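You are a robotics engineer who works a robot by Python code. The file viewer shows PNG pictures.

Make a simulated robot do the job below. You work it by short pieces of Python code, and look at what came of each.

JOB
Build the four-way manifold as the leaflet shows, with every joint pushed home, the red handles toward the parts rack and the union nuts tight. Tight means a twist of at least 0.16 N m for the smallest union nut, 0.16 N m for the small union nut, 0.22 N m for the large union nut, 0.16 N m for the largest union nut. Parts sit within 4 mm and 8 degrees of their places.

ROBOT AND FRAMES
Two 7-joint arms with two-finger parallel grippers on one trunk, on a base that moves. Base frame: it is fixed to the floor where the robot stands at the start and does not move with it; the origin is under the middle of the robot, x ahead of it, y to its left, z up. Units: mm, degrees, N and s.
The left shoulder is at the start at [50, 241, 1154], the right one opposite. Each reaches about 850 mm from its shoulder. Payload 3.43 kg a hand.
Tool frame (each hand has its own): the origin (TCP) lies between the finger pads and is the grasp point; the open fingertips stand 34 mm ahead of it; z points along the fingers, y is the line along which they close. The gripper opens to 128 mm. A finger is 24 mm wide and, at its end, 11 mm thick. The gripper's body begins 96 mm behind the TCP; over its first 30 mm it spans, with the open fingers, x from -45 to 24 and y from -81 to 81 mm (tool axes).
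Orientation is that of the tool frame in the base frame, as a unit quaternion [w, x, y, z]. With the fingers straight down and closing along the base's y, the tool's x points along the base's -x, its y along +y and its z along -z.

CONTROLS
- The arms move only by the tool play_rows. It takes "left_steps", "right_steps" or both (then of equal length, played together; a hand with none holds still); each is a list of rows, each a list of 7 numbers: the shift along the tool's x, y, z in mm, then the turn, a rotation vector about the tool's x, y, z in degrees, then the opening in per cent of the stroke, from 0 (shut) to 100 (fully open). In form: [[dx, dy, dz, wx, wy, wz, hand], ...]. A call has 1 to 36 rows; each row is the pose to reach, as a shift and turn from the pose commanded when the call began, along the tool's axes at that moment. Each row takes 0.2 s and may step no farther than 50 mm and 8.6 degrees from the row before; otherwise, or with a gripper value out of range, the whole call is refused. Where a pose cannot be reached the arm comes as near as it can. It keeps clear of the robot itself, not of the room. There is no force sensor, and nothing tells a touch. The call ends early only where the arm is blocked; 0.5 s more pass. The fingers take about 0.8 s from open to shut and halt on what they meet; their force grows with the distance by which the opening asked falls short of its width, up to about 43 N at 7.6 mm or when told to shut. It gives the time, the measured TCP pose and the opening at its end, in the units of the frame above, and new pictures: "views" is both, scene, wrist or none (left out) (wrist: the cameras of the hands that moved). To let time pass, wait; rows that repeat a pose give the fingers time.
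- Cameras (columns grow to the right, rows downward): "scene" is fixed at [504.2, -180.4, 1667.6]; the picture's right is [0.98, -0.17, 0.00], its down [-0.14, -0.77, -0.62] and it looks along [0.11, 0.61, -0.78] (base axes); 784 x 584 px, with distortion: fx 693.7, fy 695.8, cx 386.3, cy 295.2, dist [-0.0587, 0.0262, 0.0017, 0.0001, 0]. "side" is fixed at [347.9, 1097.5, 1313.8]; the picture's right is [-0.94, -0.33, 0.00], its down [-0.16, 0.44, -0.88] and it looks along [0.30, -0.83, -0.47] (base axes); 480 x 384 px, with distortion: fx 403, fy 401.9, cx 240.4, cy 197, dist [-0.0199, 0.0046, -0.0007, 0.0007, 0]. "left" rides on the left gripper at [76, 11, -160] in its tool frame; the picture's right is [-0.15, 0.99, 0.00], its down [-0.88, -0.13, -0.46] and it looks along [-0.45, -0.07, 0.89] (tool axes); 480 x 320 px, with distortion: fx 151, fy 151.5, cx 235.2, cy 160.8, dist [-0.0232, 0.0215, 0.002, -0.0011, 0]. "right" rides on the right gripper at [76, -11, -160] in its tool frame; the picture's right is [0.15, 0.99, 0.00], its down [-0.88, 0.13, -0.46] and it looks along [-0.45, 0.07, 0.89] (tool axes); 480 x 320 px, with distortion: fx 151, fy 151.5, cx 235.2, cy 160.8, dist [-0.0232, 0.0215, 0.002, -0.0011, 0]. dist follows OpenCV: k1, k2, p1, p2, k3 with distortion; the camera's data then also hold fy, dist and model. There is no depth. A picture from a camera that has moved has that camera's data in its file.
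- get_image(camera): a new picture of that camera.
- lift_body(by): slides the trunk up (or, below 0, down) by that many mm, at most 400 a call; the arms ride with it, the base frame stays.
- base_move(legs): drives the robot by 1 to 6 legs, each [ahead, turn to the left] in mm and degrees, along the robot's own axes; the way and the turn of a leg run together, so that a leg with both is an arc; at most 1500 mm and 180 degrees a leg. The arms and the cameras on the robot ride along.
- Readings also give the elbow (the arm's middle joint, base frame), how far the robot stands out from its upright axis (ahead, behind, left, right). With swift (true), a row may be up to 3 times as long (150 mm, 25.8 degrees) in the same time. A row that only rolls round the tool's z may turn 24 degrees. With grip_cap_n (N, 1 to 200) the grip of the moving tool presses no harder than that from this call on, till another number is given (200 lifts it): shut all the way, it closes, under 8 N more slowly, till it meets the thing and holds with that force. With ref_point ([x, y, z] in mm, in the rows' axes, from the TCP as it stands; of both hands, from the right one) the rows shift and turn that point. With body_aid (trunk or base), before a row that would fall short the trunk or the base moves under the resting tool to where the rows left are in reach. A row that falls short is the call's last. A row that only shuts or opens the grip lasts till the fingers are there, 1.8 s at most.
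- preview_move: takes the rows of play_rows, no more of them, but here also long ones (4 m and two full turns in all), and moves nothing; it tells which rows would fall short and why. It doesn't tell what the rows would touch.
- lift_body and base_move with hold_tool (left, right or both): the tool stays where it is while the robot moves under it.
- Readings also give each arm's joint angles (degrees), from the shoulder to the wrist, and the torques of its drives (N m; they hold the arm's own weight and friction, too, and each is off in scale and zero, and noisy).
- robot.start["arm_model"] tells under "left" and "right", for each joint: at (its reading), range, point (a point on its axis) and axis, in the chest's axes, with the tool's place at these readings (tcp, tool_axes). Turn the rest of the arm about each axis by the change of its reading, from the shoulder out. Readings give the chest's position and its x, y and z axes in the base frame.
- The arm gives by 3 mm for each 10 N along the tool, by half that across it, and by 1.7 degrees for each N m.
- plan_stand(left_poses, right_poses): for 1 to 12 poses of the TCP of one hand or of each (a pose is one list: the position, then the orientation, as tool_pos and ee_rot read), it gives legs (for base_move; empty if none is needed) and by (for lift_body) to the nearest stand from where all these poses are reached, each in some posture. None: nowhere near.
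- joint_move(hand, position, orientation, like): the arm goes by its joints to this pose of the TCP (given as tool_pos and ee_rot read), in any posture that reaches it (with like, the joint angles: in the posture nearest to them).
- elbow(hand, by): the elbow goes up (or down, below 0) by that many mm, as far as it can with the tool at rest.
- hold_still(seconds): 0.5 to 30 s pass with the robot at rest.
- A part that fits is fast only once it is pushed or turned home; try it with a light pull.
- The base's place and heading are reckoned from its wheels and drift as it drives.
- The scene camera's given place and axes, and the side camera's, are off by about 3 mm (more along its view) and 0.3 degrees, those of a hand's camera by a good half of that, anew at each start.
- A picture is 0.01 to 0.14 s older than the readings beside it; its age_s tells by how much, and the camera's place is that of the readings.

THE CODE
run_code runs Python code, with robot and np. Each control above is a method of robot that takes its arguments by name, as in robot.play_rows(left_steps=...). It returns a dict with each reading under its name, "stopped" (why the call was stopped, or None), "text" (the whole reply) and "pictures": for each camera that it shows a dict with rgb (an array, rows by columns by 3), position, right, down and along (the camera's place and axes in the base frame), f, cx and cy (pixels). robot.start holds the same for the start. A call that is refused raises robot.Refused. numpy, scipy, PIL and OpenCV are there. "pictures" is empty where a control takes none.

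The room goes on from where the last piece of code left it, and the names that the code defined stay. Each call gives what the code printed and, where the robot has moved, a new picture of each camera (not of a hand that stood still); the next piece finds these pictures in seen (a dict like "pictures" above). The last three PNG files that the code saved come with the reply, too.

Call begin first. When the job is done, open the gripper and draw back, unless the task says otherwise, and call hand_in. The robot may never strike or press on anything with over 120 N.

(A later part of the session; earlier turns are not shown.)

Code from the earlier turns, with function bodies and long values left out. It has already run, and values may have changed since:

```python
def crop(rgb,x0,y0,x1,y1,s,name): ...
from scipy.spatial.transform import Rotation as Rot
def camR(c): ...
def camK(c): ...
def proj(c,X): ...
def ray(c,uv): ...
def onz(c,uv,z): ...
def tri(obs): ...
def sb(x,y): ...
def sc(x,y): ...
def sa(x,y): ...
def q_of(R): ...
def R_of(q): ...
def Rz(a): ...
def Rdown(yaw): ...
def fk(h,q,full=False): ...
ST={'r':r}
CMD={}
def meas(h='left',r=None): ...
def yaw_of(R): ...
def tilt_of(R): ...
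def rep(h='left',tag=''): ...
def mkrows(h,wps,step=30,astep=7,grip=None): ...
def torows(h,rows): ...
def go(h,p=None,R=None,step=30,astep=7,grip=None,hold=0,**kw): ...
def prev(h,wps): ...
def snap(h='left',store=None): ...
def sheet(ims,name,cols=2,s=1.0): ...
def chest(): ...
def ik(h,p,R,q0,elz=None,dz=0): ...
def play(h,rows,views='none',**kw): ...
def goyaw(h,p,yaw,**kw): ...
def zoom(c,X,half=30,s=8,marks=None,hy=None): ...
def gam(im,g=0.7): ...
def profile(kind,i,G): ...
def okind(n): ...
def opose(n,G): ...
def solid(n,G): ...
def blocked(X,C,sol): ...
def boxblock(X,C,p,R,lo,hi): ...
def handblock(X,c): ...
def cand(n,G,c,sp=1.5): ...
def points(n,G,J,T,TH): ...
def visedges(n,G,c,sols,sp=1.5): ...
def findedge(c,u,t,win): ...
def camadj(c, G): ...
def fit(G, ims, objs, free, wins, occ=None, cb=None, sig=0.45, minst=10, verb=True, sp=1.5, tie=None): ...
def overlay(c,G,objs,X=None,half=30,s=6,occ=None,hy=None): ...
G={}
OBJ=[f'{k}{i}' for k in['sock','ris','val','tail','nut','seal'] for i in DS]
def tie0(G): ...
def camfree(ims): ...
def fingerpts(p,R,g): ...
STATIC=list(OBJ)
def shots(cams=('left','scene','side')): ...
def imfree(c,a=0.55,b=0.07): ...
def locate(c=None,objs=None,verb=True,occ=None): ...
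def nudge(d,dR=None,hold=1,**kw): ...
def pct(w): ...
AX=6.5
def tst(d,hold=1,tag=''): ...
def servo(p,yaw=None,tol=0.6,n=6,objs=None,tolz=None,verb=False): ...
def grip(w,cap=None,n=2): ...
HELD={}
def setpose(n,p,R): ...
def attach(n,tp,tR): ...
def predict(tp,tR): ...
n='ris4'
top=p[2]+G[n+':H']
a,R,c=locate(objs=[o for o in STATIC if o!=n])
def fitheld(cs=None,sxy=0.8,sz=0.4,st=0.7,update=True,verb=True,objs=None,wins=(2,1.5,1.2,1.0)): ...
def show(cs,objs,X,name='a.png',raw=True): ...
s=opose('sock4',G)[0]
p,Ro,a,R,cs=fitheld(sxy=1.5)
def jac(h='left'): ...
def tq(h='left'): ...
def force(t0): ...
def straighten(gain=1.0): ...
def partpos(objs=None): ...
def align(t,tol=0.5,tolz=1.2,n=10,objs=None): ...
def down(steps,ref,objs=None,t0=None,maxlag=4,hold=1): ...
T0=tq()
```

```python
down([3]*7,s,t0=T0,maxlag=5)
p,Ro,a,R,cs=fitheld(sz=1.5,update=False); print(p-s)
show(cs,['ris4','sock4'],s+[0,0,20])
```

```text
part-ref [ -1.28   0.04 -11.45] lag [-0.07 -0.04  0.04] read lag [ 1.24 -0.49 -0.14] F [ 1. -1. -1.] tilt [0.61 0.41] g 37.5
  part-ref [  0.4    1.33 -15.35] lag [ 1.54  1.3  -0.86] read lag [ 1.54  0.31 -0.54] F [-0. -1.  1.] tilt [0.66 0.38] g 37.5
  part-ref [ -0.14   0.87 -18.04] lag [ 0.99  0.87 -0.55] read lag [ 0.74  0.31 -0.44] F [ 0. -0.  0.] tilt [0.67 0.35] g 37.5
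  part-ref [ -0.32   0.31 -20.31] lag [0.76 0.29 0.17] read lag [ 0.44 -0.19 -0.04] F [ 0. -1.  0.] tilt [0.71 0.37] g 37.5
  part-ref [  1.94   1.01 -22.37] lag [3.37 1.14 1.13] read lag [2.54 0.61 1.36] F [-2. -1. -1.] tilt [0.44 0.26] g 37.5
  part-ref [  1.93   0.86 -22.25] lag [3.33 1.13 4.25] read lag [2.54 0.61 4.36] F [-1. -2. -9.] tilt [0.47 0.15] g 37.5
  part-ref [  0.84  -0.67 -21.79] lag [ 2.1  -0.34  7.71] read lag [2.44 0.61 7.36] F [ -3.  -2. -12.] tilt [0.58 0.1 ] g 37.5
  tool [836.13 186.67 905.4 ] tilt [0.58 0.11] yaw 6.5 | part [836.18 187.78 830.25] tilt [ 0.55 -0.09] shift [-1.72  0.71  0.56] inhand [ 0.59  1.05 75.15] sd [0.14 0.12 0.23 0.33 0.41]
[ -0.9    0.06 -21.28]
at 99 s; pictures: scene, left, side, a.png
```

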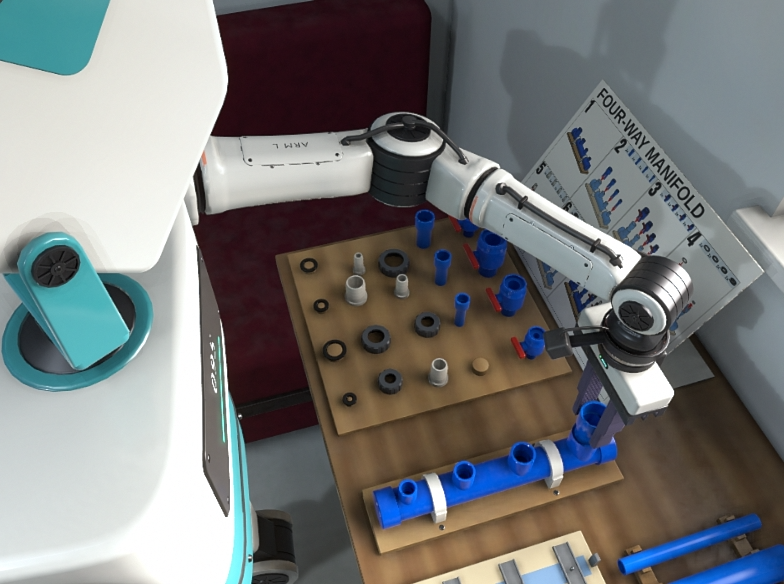

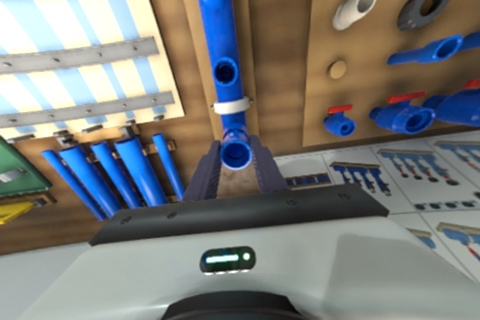

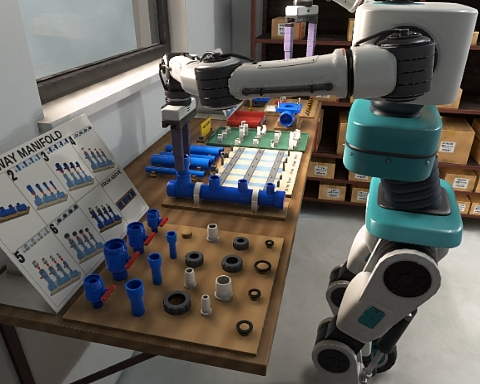

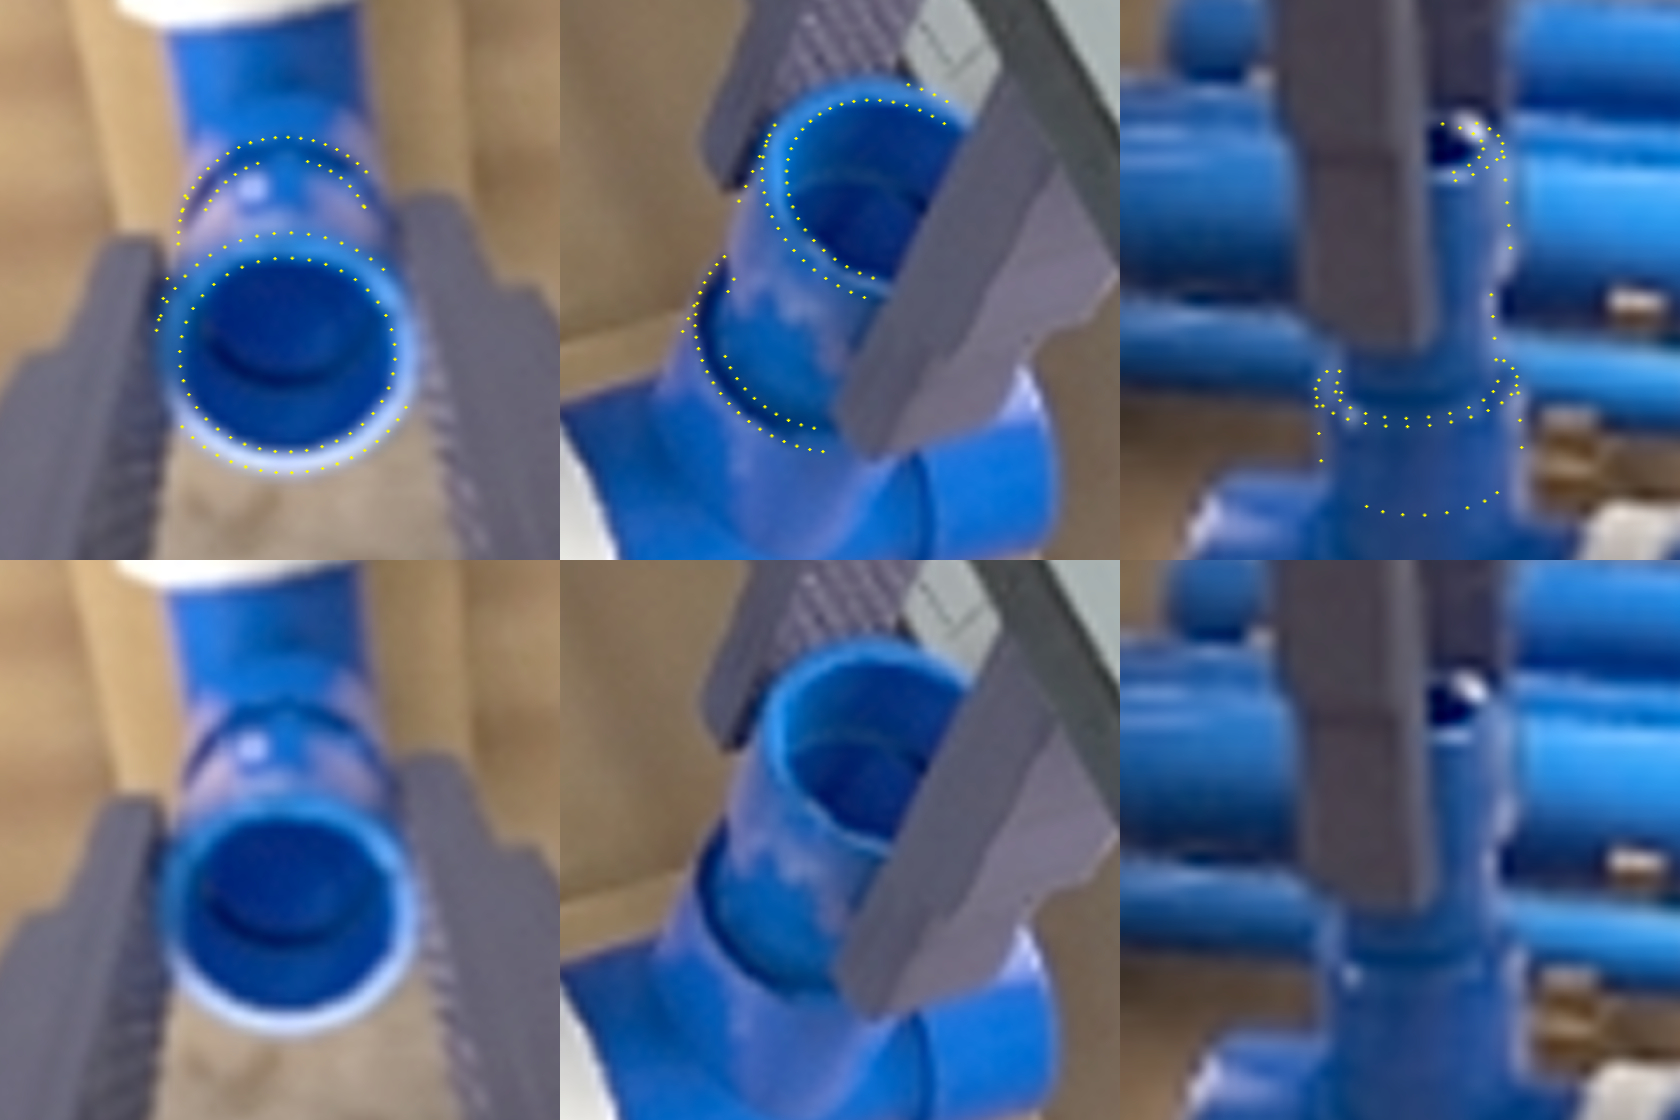

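```python
down([3,3],s,t0=T0,maxlag=20,hold=2)
p,Ro,a,R,cs=fitheld(sz=1.5,update=False); print(p-s)
down([-7,-6,-3,-3],s,t0=T0,maxlag=20,hold=2)
p,Ro,a,R,cs=fitheld(sz=1.5,update=False); print(p-s)
```

```text
part-ref [  1.13  -0.63 -22.43] lag [ 2.09 -0.31 10.06] read lag [ 2.44  0.51 10.36] F [ -1.  -3. -19.] tilt [0.8  0.11] g 37.5
  part-ref [  1.14   0.83 -22.15] lag [ 1.97  1.07 13.33] read lag [ 2.34  0.51 13.36] F [ -0.  -3. -24.] tilt [0.89 0.17] g 37.5
  tool [836.06 188.05 905.09] tilt [0.89 0.17] yaw 6.4 | part [836.62 187.99 830.41] tilt [ 0.37 -0.26] shift [-1.63 -0.55  1.03] inhand [ 0.63 -0.22 74.67] sd [0.14 0.11 0.24 0.33 0.37]
[ -0.46   0.26 -21.11]
  part-ref [  1.17   0.87 -22.12] lag [2.01 1.11 6.36] read lag [2.34 0.51 6.36] F [ -1.  -2. -12.] tilt [0.89 0.17] g 37.5
  part-ref [  1.19   1.03 -22.16] lag [2.01 1.28 0.32] read lag [2.34 0.61 0.36] F [-2. -1. -2.] tilt [0.9  0.16] g 37.5
  part-ref [  1.33   0.91 -22.14] lag [ 2.15  1.16 -2.65] read lag [ 2.44  0.51 -2.64] F [-3. -1.  3.] tilt [0.9  0.17] g 37.5
  part-ref [  1.31   0.92 -22.1 ] lag [ 2.13  1.17 -5.62] read lag [ 2.44  0.61 -5.64] F [-4.  1.  8.] tilt [0.9  0.16] g 37.5
  tool [836.2  188.16 905.13] tilt [0.9  0.16] yaw 6.4 | part [836.8  188.02 830.32] tilt [ 0.31 -0.22] shift [-1.61 -0.63  0.89] inhand [ 0.62 -0.29 74.81] sd [0.15 0.12 0.24 0.34 0.38]
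[ -0.28   0.29 -21.2 ]
at 104 s; pictures: scene, side
```

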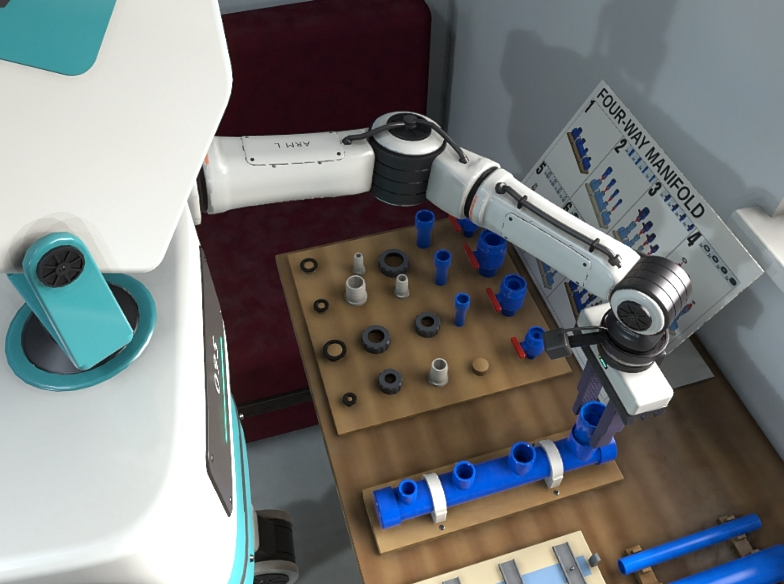

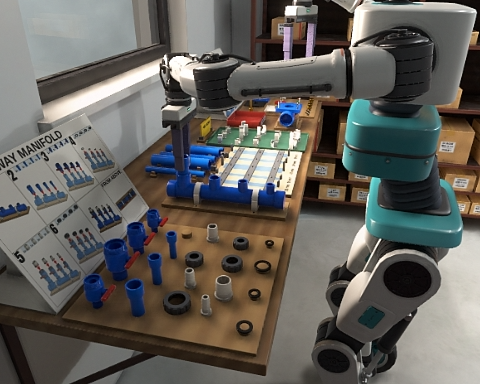

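```python
def relax():
    d=meas()[0]-CMD['left'][0]; nudge(d,step=4,hold=1)
def release(w,up=45,upstep=10):
    grip(w,n=3); nudge([0,0,up],step=upstep,hold=0)
def refit(n,cs=None,tilt=0.5,verb=True,sz=1.5,sxy=1.):
    cs=cs or shots(); a,R,_=locate(cs[0],verb=False)
    for x in cs[1:]: x['tp'],x['tR']=a,R
    fr={n+'.x':(G[n+'.x'],sxy),n+'.y':(G[n+'.y'],sxy),n+'.z':(G[n+'.z'],sz),n+'.tx':(0.,tilt),n+'.ty':(0.,tilt)}
    sd,obs=fit(G,cs,[n],fr,[2,1.5,1.2,1],occ=OBJ,verb=False,sp=1.2); p,R=opose(n,G)
    if verb: print('  refit',n,p,'tilt',np.degrees(R[:2,2]),'top',p+R[:,2]*G[n+':H'],'sd',np.array(list(sd.values())))
    return cs
def seat(n,p):
    setpose(n,p,np.eye(3)); HELD.clear()
    if n not in STATIC: STATIC.append(n)
def travel(p,yaw,z,grip=None):
    c=CMD['left'][0]
    if c[2]<z-1: go('left',[c[0],c[1],z],step=30)
    goyaw('left',[p[0],p[1],z],yaw,grip=grip,hold=0)
def pick(n,yaw,tip,w,z=960,cap=200,tol=0.9,pre=14):
    p=opose(n,G)[0]; top=p[2]+G[n+':H']; zt=top-tip+34
    travel(p,yaw,z,grip=pct(w)); go('left',[p[0],p[1],top+34+pre],Rdown(yaw),step=30,hold=1)
    a,R,c=locate(verb=False); print('  over',a[:2]-p[:2]); assert np.hypot(*(a[:2]-p[:2]))<4
    go('left',[p[0],p[1],zt],step=12,hold=1)
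    a,R,c=servo([p[0],p[1],zt],tol=tol,n=6)
    grip(0,cap=cap,n=3); rep()
    a,R,c=locate(objs=[o for o in STATIC if o!=n],verb=False); attach(n,a,R); HELD['p'][1]=0.; HELD['gz']=34-tip/2; print('  inhand',HELD['p'])
    return c
relax(); release(56,45); seat('ris4',s-[0,0,22]); cs=refit('ris4')
c=pick('ris3',AX,30,54,z=965)
nudge([0,0,20],step=10,hold=0)
s=opose('sock3',G)[0]; travel(s,AX,975)
go('left',s+[0,0,8]-CMD['left'][1]@HELD['p'],step=15,hold=1)
p,Ro,a,R,cs=fitheld(); print('err',s-p); show(cs,['ris3','sock3'],s+[0,0,20])
```

```text
refit ris4 [836.43 187.55 830.36] tilt [0.56 0.14] top [837.13 187.72 901.48] sd [0.31 0.34 0.2  0.26 0.28]
  over [0.22 0.11]
  servo errs [-1.3 -3.   0.6] [-0.1  0.1  1.6] [ 0.  -0.2  1.7] [-2.3  1.5 -1.3] [-1.9 -1.   0.7] [ 1.1  0.8 -0. ] [-1.4 -2.1 -1.2] yaw 6.32 tilt [-0.15  0.16]
 l p [718.2 627.6 841.8] yaw 6.3 tilt [-0.12  0.11] cmd-p [-3.16 -0.64 -1.14] g 31.1 q [67.5, 71.5, -83.4, 82.5, 84.7, -74.5, 17.0] tq [10.72, 4.43, 4.44, -0.13, -0.07, 0.08, -0.07] chz 1201.0 
  inhand [ 1.62  0.   72.8 ]
  tool [748.67 178.53 928.05] tilt [-0.03  0.06] yaw 6.3 | part [748.33 178.16 855.39] tilt [-1.57  1.46] shift [ 1.31 -0.27  0.14] inhand [ 0.35 -0.41 72.66] sd [0.11 0.1  0.22 0.15 0.19]
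err [-0.53 -0.75 -7.39]
at 125 s; pictures: scene, left, side, a.png
```

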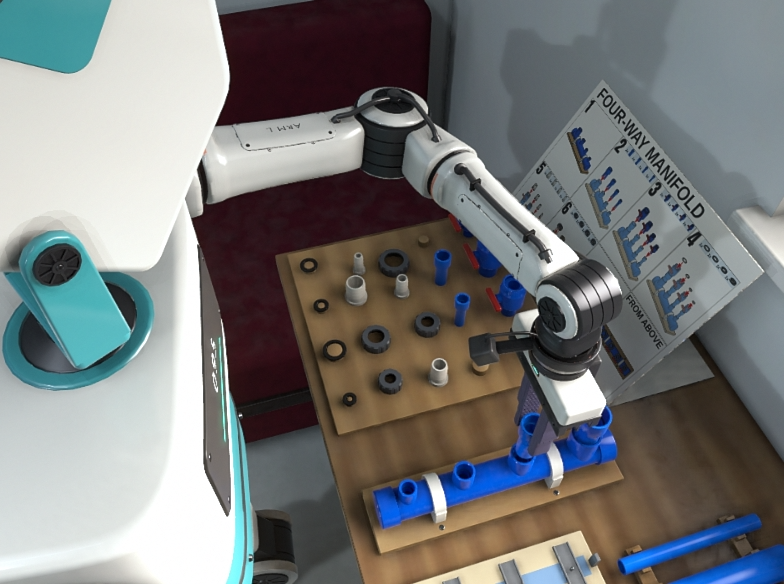

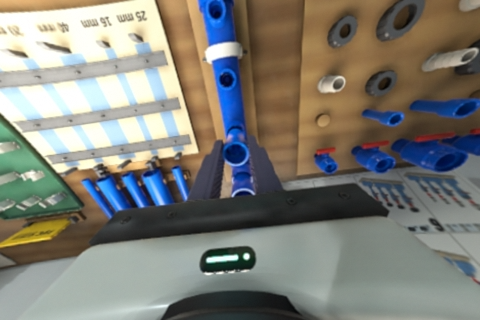

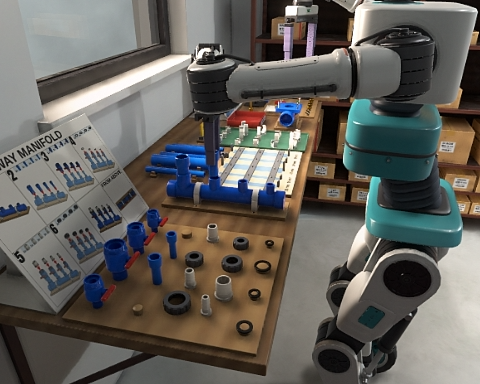

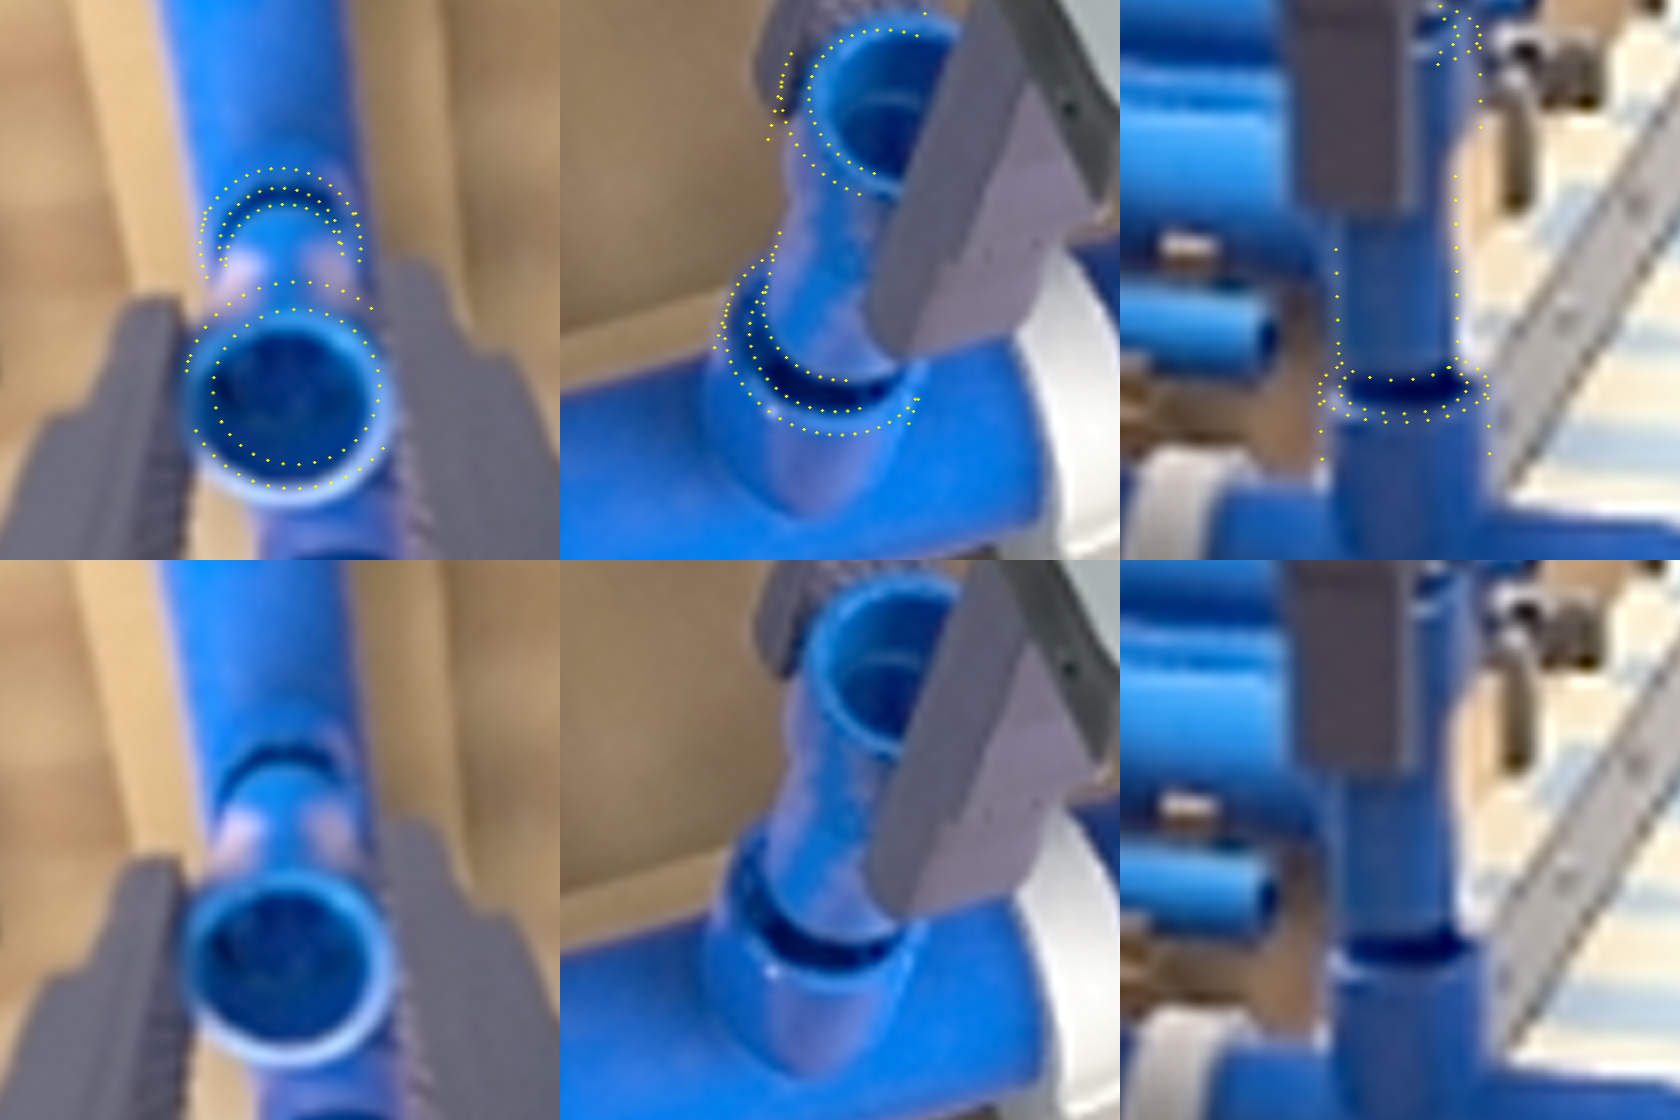

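```python
def score(G,cs,n):
    sols=[solid(o,G) for o in OBJ if np.linalg.norm(opose(o,G)[0]-opose(n,G)[0])<170]; t_=0;N=0
    for c in cs:
        ca=camadj(c,G); J,T,TH,X,u,t=visedges(n,G,ca,sols,1.2)
        if len(J)<3: continue
        um,nn,st=findedge(c,u,t,1.0); d=np.linalg.norm(um-u,axis=1); t_+=(np.minimum(st/40,1)*np.exp(-.5*(d/.4)**2)).sum(); N+=len(J)
    return t_/max(N,1)
def fitheld(cs=None,sxy=1.2,sz=0.4,st=1.5,update=True,verb=True,objs=None,starts=((0,0,0),(1.5,0,0),(-1.5,0,0),(0,2,0),(0,-2,0),(1.5,2,0),(-1.5,-2,0),(3,2,0),(-3,-2,0)),wins=(1.5,1.2,1.0)):
    cs=cs or shots(); n=HELD['n']; c=cs[0]
    predict(c['tp'],c['tR']); a,R,_=locate(c,objs,verb=False); predict(a,R)
    for x in cs[1:]: x['tp'],x['tR']=a,R
    L=HELD['p'][2]-HELD.get('gz',20); p0=opose(n,G)[0]; g0=p0+opose(n,G)[1][:,2]*L; t0=np.array([G[n+'.tx'],G[n+'.ty']])
    def tie(G):
        G[n+'.x']=G['gx']-np.radians(G[n+'.tx'])*L; G[n+'.y']=G['gy']-np.radians(G[n+'.ty'])*L
    fr={'gx':(g0[0],sxy),'gy':(g0[1],sxy),n+'.z':(p0[2],sz),n+'.tx':(t0[0],st),n+'.ty':(t0[1],st)}
    occ=[o for o in OBJ if np.linalg.norm(opose(o,G)[0]-p0)<170]; ex=-R[:2,0]; ey=R[:2,1]; res=[]
    for dx,dt,dy in starts:
        G2=dict(G); G2['gx'],G2['gy']=g0[:2]+ex*dx+ey*dy; G2[n+'.tx'],G2[n+'.ty']=t0+ex*dt
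        sd,obs=fit(G2,cs,[n],fr,wins,occ=occ,verb=False,sp=1.2,tie=tie); res.append((score(G2,cs,n),G2))
    G.update(max(res,key=lambda x:x[0])[1]); p,Ro=opose(n,G)
    if update: attach(n,a,R)
    if verb: print('  tool',a,'tilt',tilt_of(R),'yaw %.1f'%yaw_of(R),'| part',p,'tilt',np.degrees(Ro[:2,2]),'shift',p-p0,'inhand',R.T@(p-a),'scores',np.array([x[0] for x in res]))
    return p,Ro,a,R,cs
def servo(p,yaw=None,tol=0.8,n=12,objs=None,tolz=None,verb=False):
    p=np.array(p,float); errs=[]; offs=[]
    for k in range(n+1):
        a,R,c=locate(objs=objs,verb=verb); e=p-a; errs.append(np.round(e,1)); offs.append(CMD['left'][0]-a)
        if (np.hypot(*e[:2])<tol*(1+k/20) and abs(e[2])<(tolz or tol*2)) or k==n: break
        want=p+np.sum(offs,0)/(len(offs)+2)
        nudge((want-CMD['left'][0])+0.3*e+np.random.randn(3)*[.2,.2,.1]*(k>1))
    print('  servo errs',*errs,'yaw %.2f'%yaw_of(R),'tilt',tilt_of(R))
    return a,R,c
HELD['p']=np.array([1.0,0,72.8]);HELD['ax']=np.array([0,0,-1.])
p,Ro,a,R,cs=fitheld(cs); print('err',s-p); show(cs,['ris3','sock3'],s+[0,0,20],raw=False)
```

```text
tool [748.62 178.53 927.99] tilt [-0.03  0.07] yaw 6.3 | part [748.13 178.11 855.79] tilt [ 1.27 -0.1 ] shift [ 0.54 -0.4   0.6 ] inhand [ 0.51 -0.46 72.19] scores [0.69 0.71 0.51 0.7  0.5  0.71 0.48 0.71 0.47]
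err [-0.33 -0.7  -7.78]
at 125 s; pictures: a.png
```

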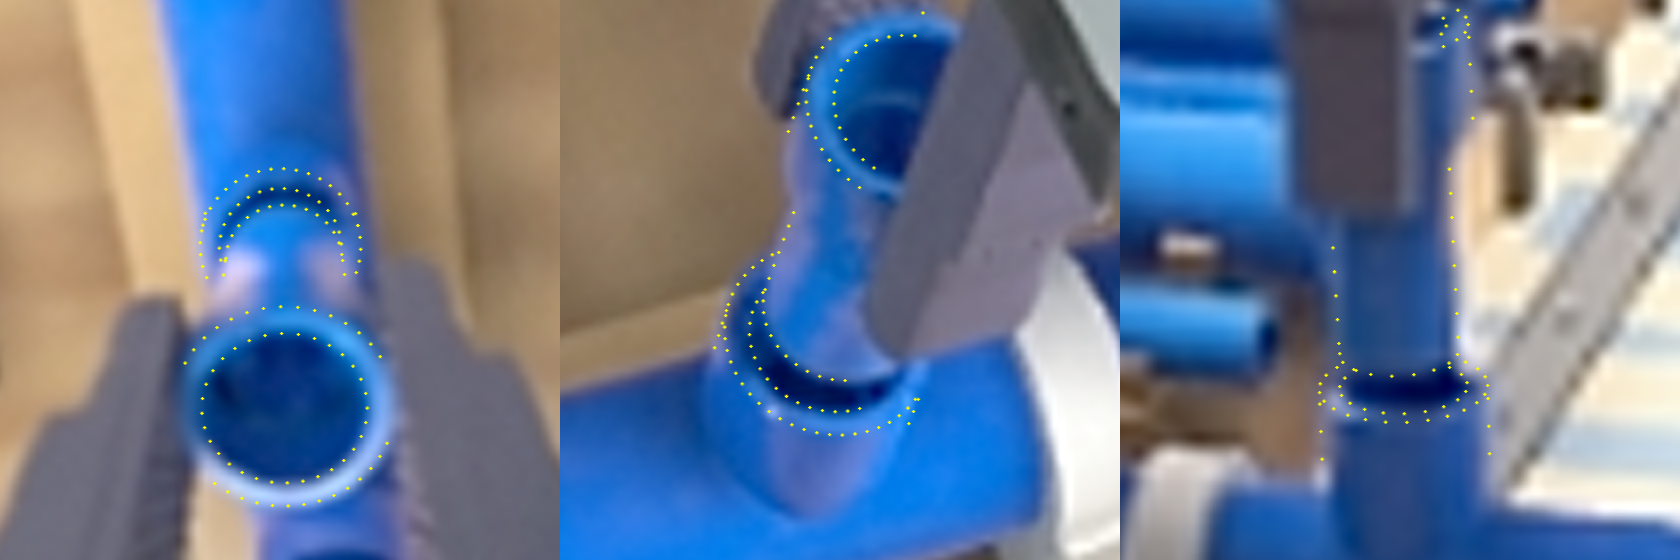

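```python
DEP={1:14,2:16,3:18.5,4:22}
def pushfit(s,depth,push=13):
    straighten(0.7); align(s+[0,0,2]); T0=tq()
    p,lag=down([3]*int(depth/3+4),s,t0=T0,maxlag=3.5)
    if p[2]-s[2]>-depth+2.5: print('NOT DOWN'); return False
    p,lag=down([(push-lag[2])/2]*2,s,t0=T0,maxlag=30,hold=2); zh=p[2]
    p,lag=down([-lag[2],-4.5],s,t0=T0,maxlag=30,hold=2)
    ok=lag[2]<-3 and p[2]-zh<1; print('fast' if ok else 'NOT FAST'); relax(); return ok
ok=pushfit(s,18.5)
```

```text
align errs [-0.9 -0.  -7. ] [-1.  -0.1  2.9] [-1.   0.3  1.3] [-0.5 -0.4 -0.5] [-0.5 -0.5 -0.6] [-0.9 -0.   0. ] [-1.1 -0.8 -1.4] [ 0.1 -0.4  0.8]
  part-ref [-0.65  1.45 -0.15] lag [0.55 2.08 0.35] read lag [ 1.42  0.76 -0.2 ] F [-1. -2. -2.] tilt [0.77 0.04] g 31.1
  part-ref [ 0.27 -1.06 -2.01] lag [ 1.49 -0.36  1.49] read lag [ 2.62 -0.14  0.7 ] F [-0. -2. -2.] tilt [ 0.75 -0.02] g 31.1
  part-ref [ 0.27 -0.54 -7.58] lag [ 1.28  0.26 -1.08] read lag [ 1.72  0.06 -0.3 ] F [-1. -2. -3.] tilt [ 0.92 -0.1 ] g 31.1
  part-ref [  0.04  -0.64 -10.93] lag [ 1.12  0.14 -1.43] read lag [ 1.72  0.46 -1.3 ] F [-1. -1. -1.] tilt [ 0.87 -0.09] g 31.1
  part-ref [ -0.4   -0.76 -14.81] lag [ 0.81 -0.02 -2.31] read lag [ 1.32 -0.54 -1.9 ] F [-0. -2. -2.] tilt [ 0.77 -0.05] g 31.1
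  part-ref [ -0.81  -0.25 -16.49] lag [ 0.37  0.52 -0.99] read lag [ 0.12  0.26 -1.1 ] F [-1. -2. -1.] tilt [ 0.79 -0.07] g 31.1
  part-ref [  0.97  -1.79 -16.74] lag [ 2.14 -1.09  1.76] read lag [ 2.12 -1.34  1.9 ] F [-2. -2. -5.] tilt [ 0.8  -0.03] g 31.1
  part-ref [  0.14  -2.15 -16.78] lag [ 1.5  -1.43  4.73] read lag [ 2.32 -1.54  4.8 ] F [  1.  -4. -14.] tilt [ 0.64 -0.03] g 31.1
  part-ref [ -0.14  -2.23 -16.74] lag [ 1.38 -1.5   8.9 ] read lag [ 2.22 -1.54  8.94] F [ -1.  -4. -19.] tilt [ 0.52 -0.04] g 31.1
  part-ref [  0.65  -2.23 -17.64] lag [ 1.88 -1.64 12.13] read lag [ 2.22 -1.54 13.08] F [  2.  -5. -25.] tilt [0.75 0.06] g 31.1
  part-ref [  0.73  -2.38 -17.59] lag [ 1.95 -1.63  0.05] read lag [ 2.22 -1.54  0.94] F [-1. -2. -4.] tilt [ 0.76 -0.06] g 31.1
  part-ref [  0.75  -2.3  -17.59] lag [ 1.94 -1.55 -4.45] read lag [ 2.22 -1.44 -3.56] F [-4.  1.  5.] tilt [ 0.78 -0.06] g 31.1
fast
at 138 s; pictures: scene, left, side
```

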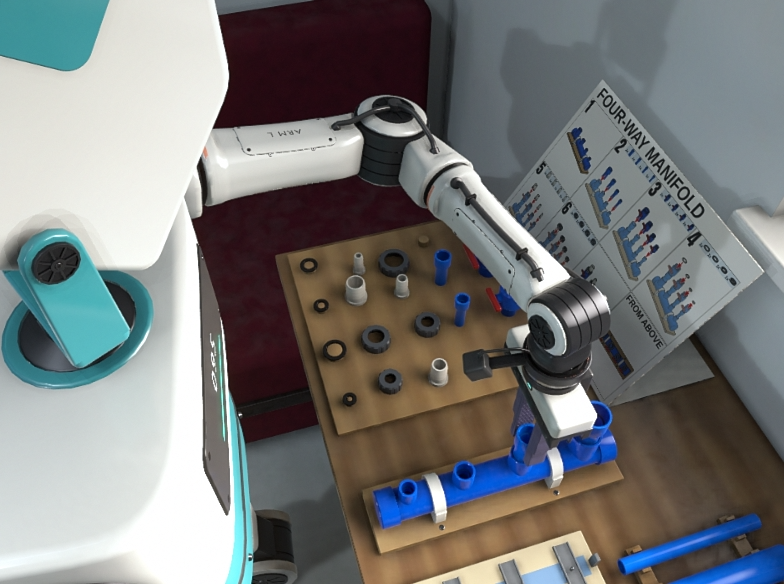

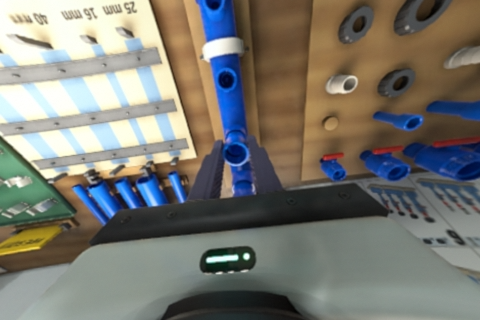

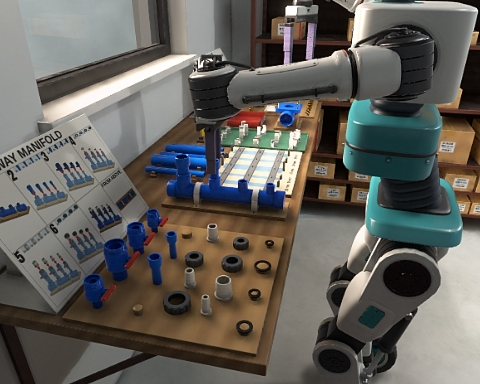

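```python
release(50,45); seat('ris3',s-[0,0,18]); cs=refit('ris3',tilt=1.0); refit('ris4',cs,tilt=1.0)
show(cs,['ris3','sock3'],s+[0,0,20])
```

```text
refit ris3 [747.62 177.17 831.04] tilt [0.28 0.05] top [747.94 177.23 898.45] sd [0.35 0.45 0.22 0.31 0.4 ]
  refit ris4 [836.02 187.22 830.53] tilt [0.69 0.41] top [836.88 187.73 901.64] sd [0.42 0.39 0.27 0.38 0.36]
at 141 s; pictures: scene, left, side, a.png
```

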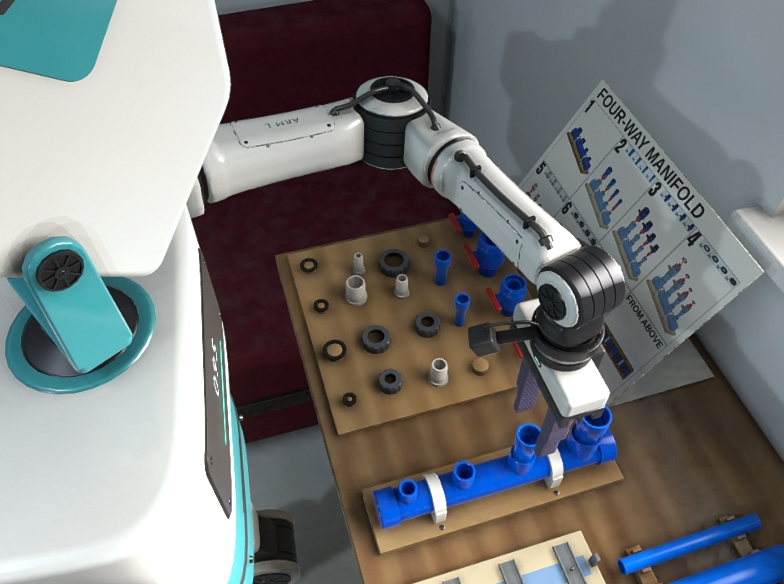

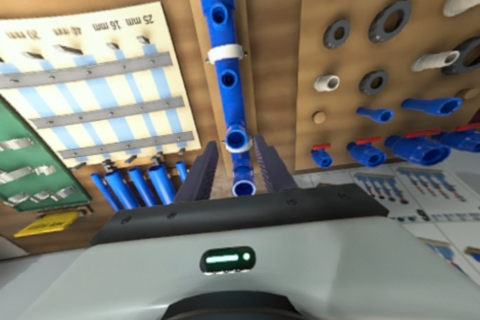

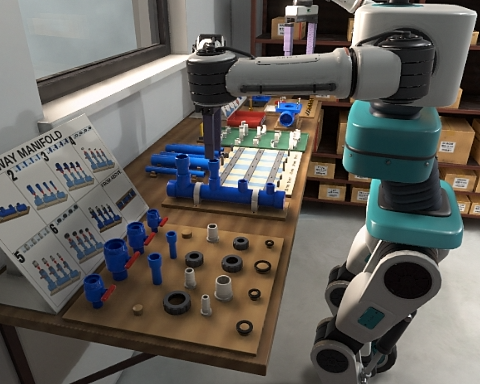

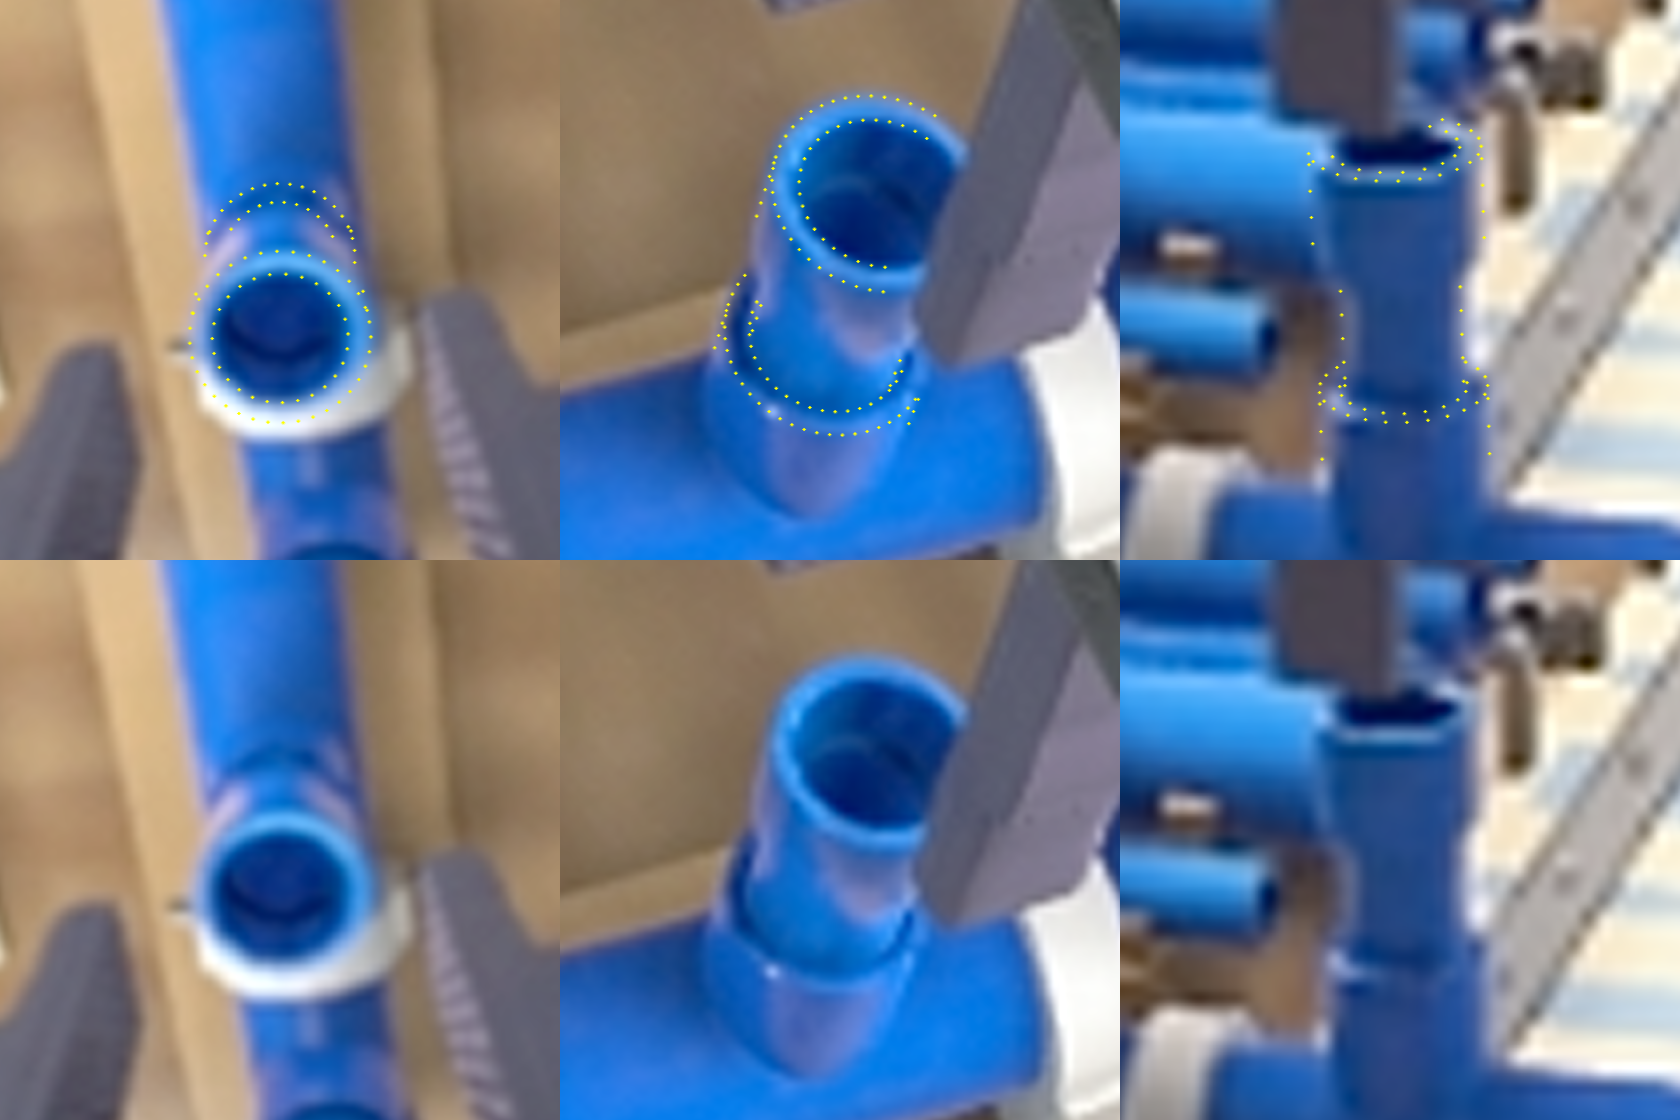

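```python
def ontop(n,i,top): 
    q=opose(f'sock{i}',G)[0]; setpose(n,[q[0],q[1],top-G[n+':H']],np.eye(3))
ontop('ris4',4,901.55); ontop('ris3',3,898.4)
c=pick('ris2',AX,30,48,z=965)
nudge([0,0,20],step=10,hold=0)
s=opose('sock2',G)[0]; travel(s,AX,975)
go('left',s+[0,0,8]-CMD['left'][1]@HELD['p'],step=15,hold=1)
p,Ro,a,R,cs=fitheld(); print('err',s-p); show(cs,['ris2','sock2'],s+[0,0,20],raw=False)
```

```text
over [1.81 1.79]
  servo errs [-3.  -1.3  0.5] [-0.2  0.5  1.5] yaw 6.57 tilt [0.13 0.4 ]
 l p [727.2 536.1 836.9] yaw 6.7 tilt [0.09 0.35] cmd-p [-2.82  0.31  0.8 ] g 26.0 q [71.3, 65.7, -87.2, 91.9, 81.6, -76.2, 33.0] tq [12.32, 3.19, 4.92, 0.4, -0.08, 0.04, -0.11] chz 1193.8 
  inhand [-0.06  0.   68.09]
  tool [668.98 167.77 922.14] tilt [-0.17  0.11] yaw 6.5 | part [667.55 167.65 853.53] tilt [ 1.19 -0.09] shift [-1.29 -0.26 -0.52] inhand [ 1.25 -0.11 68.62] scores [0.68 0.68 0.68 0.67 0.67 0.44 0.67 0.45 0.48]
err [ 0.87  0.67 -7.94]
at 154 s; pictures: scene, left, side, a.png
```

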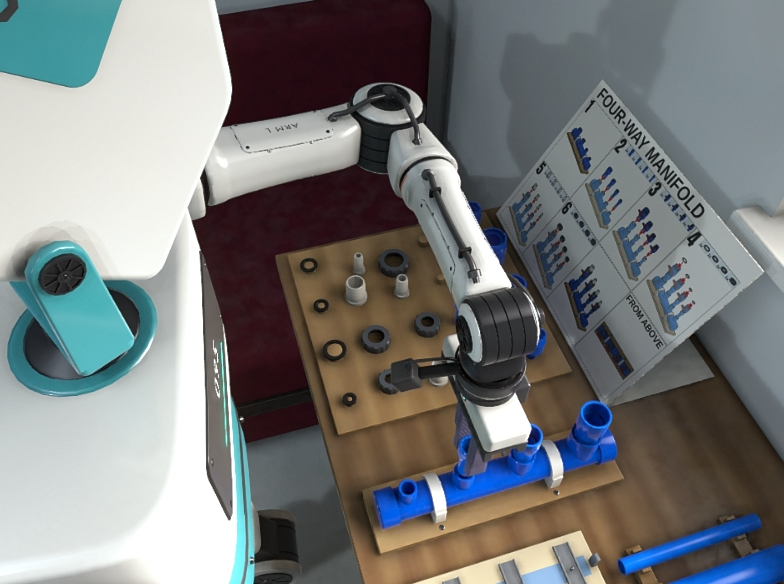

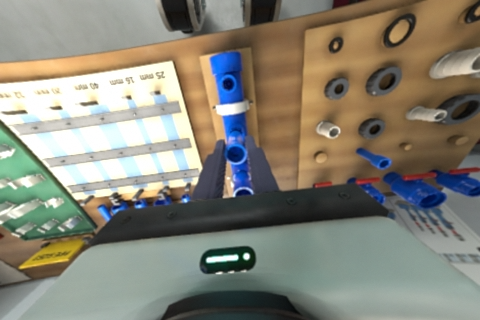

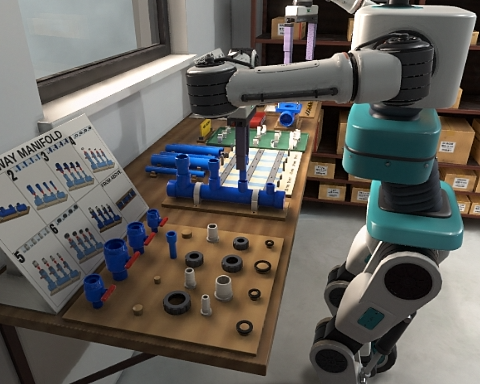

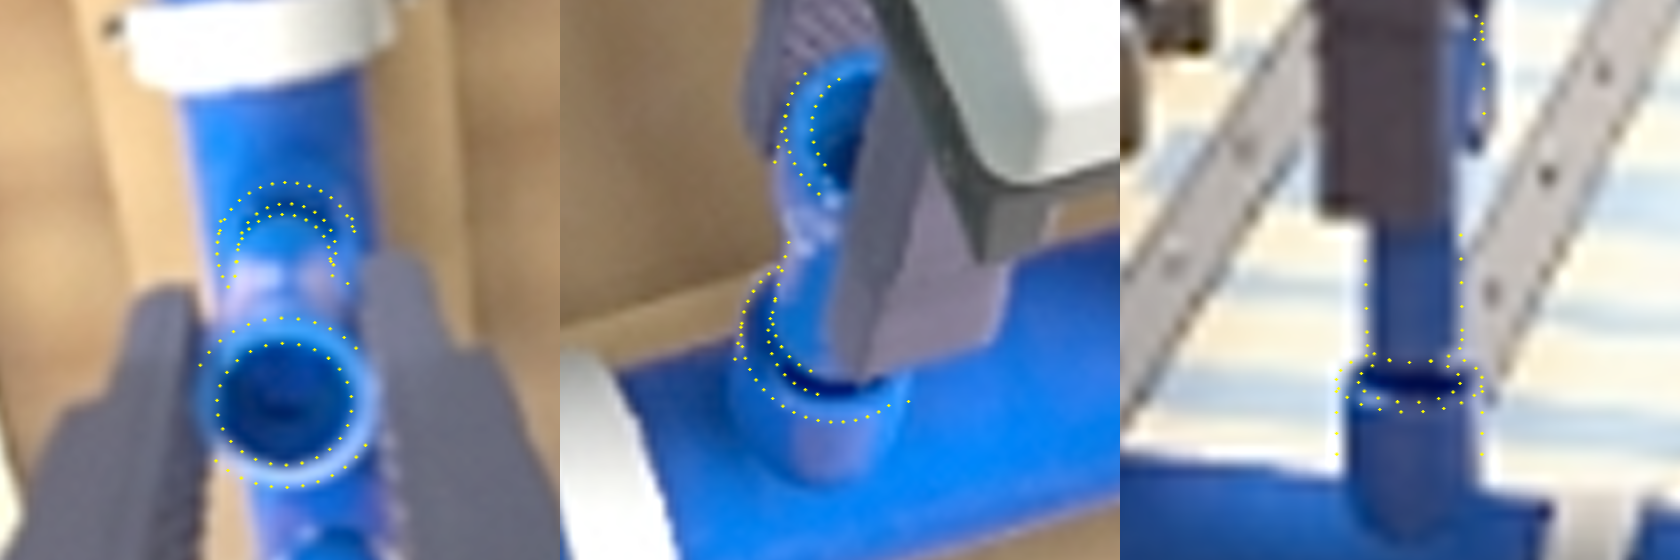

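```python
ok=pushfit(s,16)
if ok:
    release(46,45); seat('ris2',s-[0,0,15.2]); cs=refit('ris2',tilt=1.0); show(cs,['ris2','sock2'],s+[0,0,20],raw=False)
```

```text
align errs [-0.3  1.6 -7.4] [0.5 0.8 1.3] [-0.4 -2.6  0.4] [1.9 0.9 1.7] [ 0.2 -2.3 -0.8] [-0.9 -0.6  0.5] [-1.  -0.4  0.6] [-0.9 -0.4  0.5] [-1.  -0.6  0.4] [-1.  -0.5  0.5] [-1.  -0.6  0.5]
  part-ref [-0.55  0.11  0.63] lag [0.66 0.21 1.26] read lag [ 1.9  -0.17  0.81] F [ 1. -1. -1.] tilt [0.69 0.08] g 26.0
  part-ref [ 0.29  1.3  -3.33] lag [1.53 1.44 0.3 ] read lag [1.5  0.03 0.21] F [ 0. -1.  0.] tilt [0.67 0.04] g 26.0
  part-ref [ 0.07 -1.35 -7.78] lag [ 1.27 -1.14 -1.15] read lag [ 1.   -0.67 -0.99] F [ 0. -0. -1.] tilt [ 0.7  -0.02] g 26.0
  part-ref [ -0.07   0.23 -10.4 ] lag [ 1.11  0.44 -0.78] read lag [ 0.1   0.73 -0.39] F [-0. -1.  0.] tilt [ 0.71 -0.02] g 26.0
  part-ref [  0.89   0.88 -11.  ] lag [2.1  0.97 1.62] read lag [2.1  0.63 0.51] F [ 0. -1. -1.] tilt [0.69 0.09] g 26.0
  part-ref [ -0.64   0.52 -15.4 ] lag [0.7  0.7  0.23] read lag [0.7  0.03 0.21] F [ 0. -1. -1.] tilt [0.58 0.  ] g 26.0
  part-ref [ -0.8    0.65 -15.38] lag [0.69 0.71 3.24] read lag [ 0.7  -0.07  3.21] F [ 2. -1. -6.] tilt [0.46 0.11] g 26.0
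  part-ref [ -0.68   0.45 -15.43] lag [0.67 0.64 6.19] read lag [ 0.7  -0.07  6.21] F [  0.  -3. -12.] tilt [ 0.58 -0.  ] g 26.0
  part-ref [ -1.55  -0.09 -15.49] lag [-0.31  0.05  9.54] read lag [ 0.7  -0.07  9.61] F [  2.  -4. -21.] tilt [0.66 0.04] g 26.0
  part-ref [ -0.27  -0.5  -16.  ] lag [ 0.54 -0.36 12.43] read lag [ 0.7  -0.07 12.51] F [  3.  -6. -29.] tilt [1.02 0.04] g 26.0
  part-ref [ -0.32  -0.55 -16.03] lag [ 0.61 -0.29 -0.03] read lag [0.8  0.03 0.08] F [1. 3. 2.] tilt [ 0.93 -0.06] g 26.0
  part-ref [  0.06  -0.99 -16.05] lag [ 1.01 -0.68 -4.55] read lag [ 0.8   0.03 -4.42] F [ 0.  2. 11.] tilt [ 0.91 -0.11] g 26.0
fast
  refit ris2 [667.5  168.71 830.57] tilt [ 0.76 -0.46] top [668.37 168.19 895.44] sd [0.4  0.58 0.29 0.37 0.52]
at 171 s; pictures: scene, left, side, a.png
```

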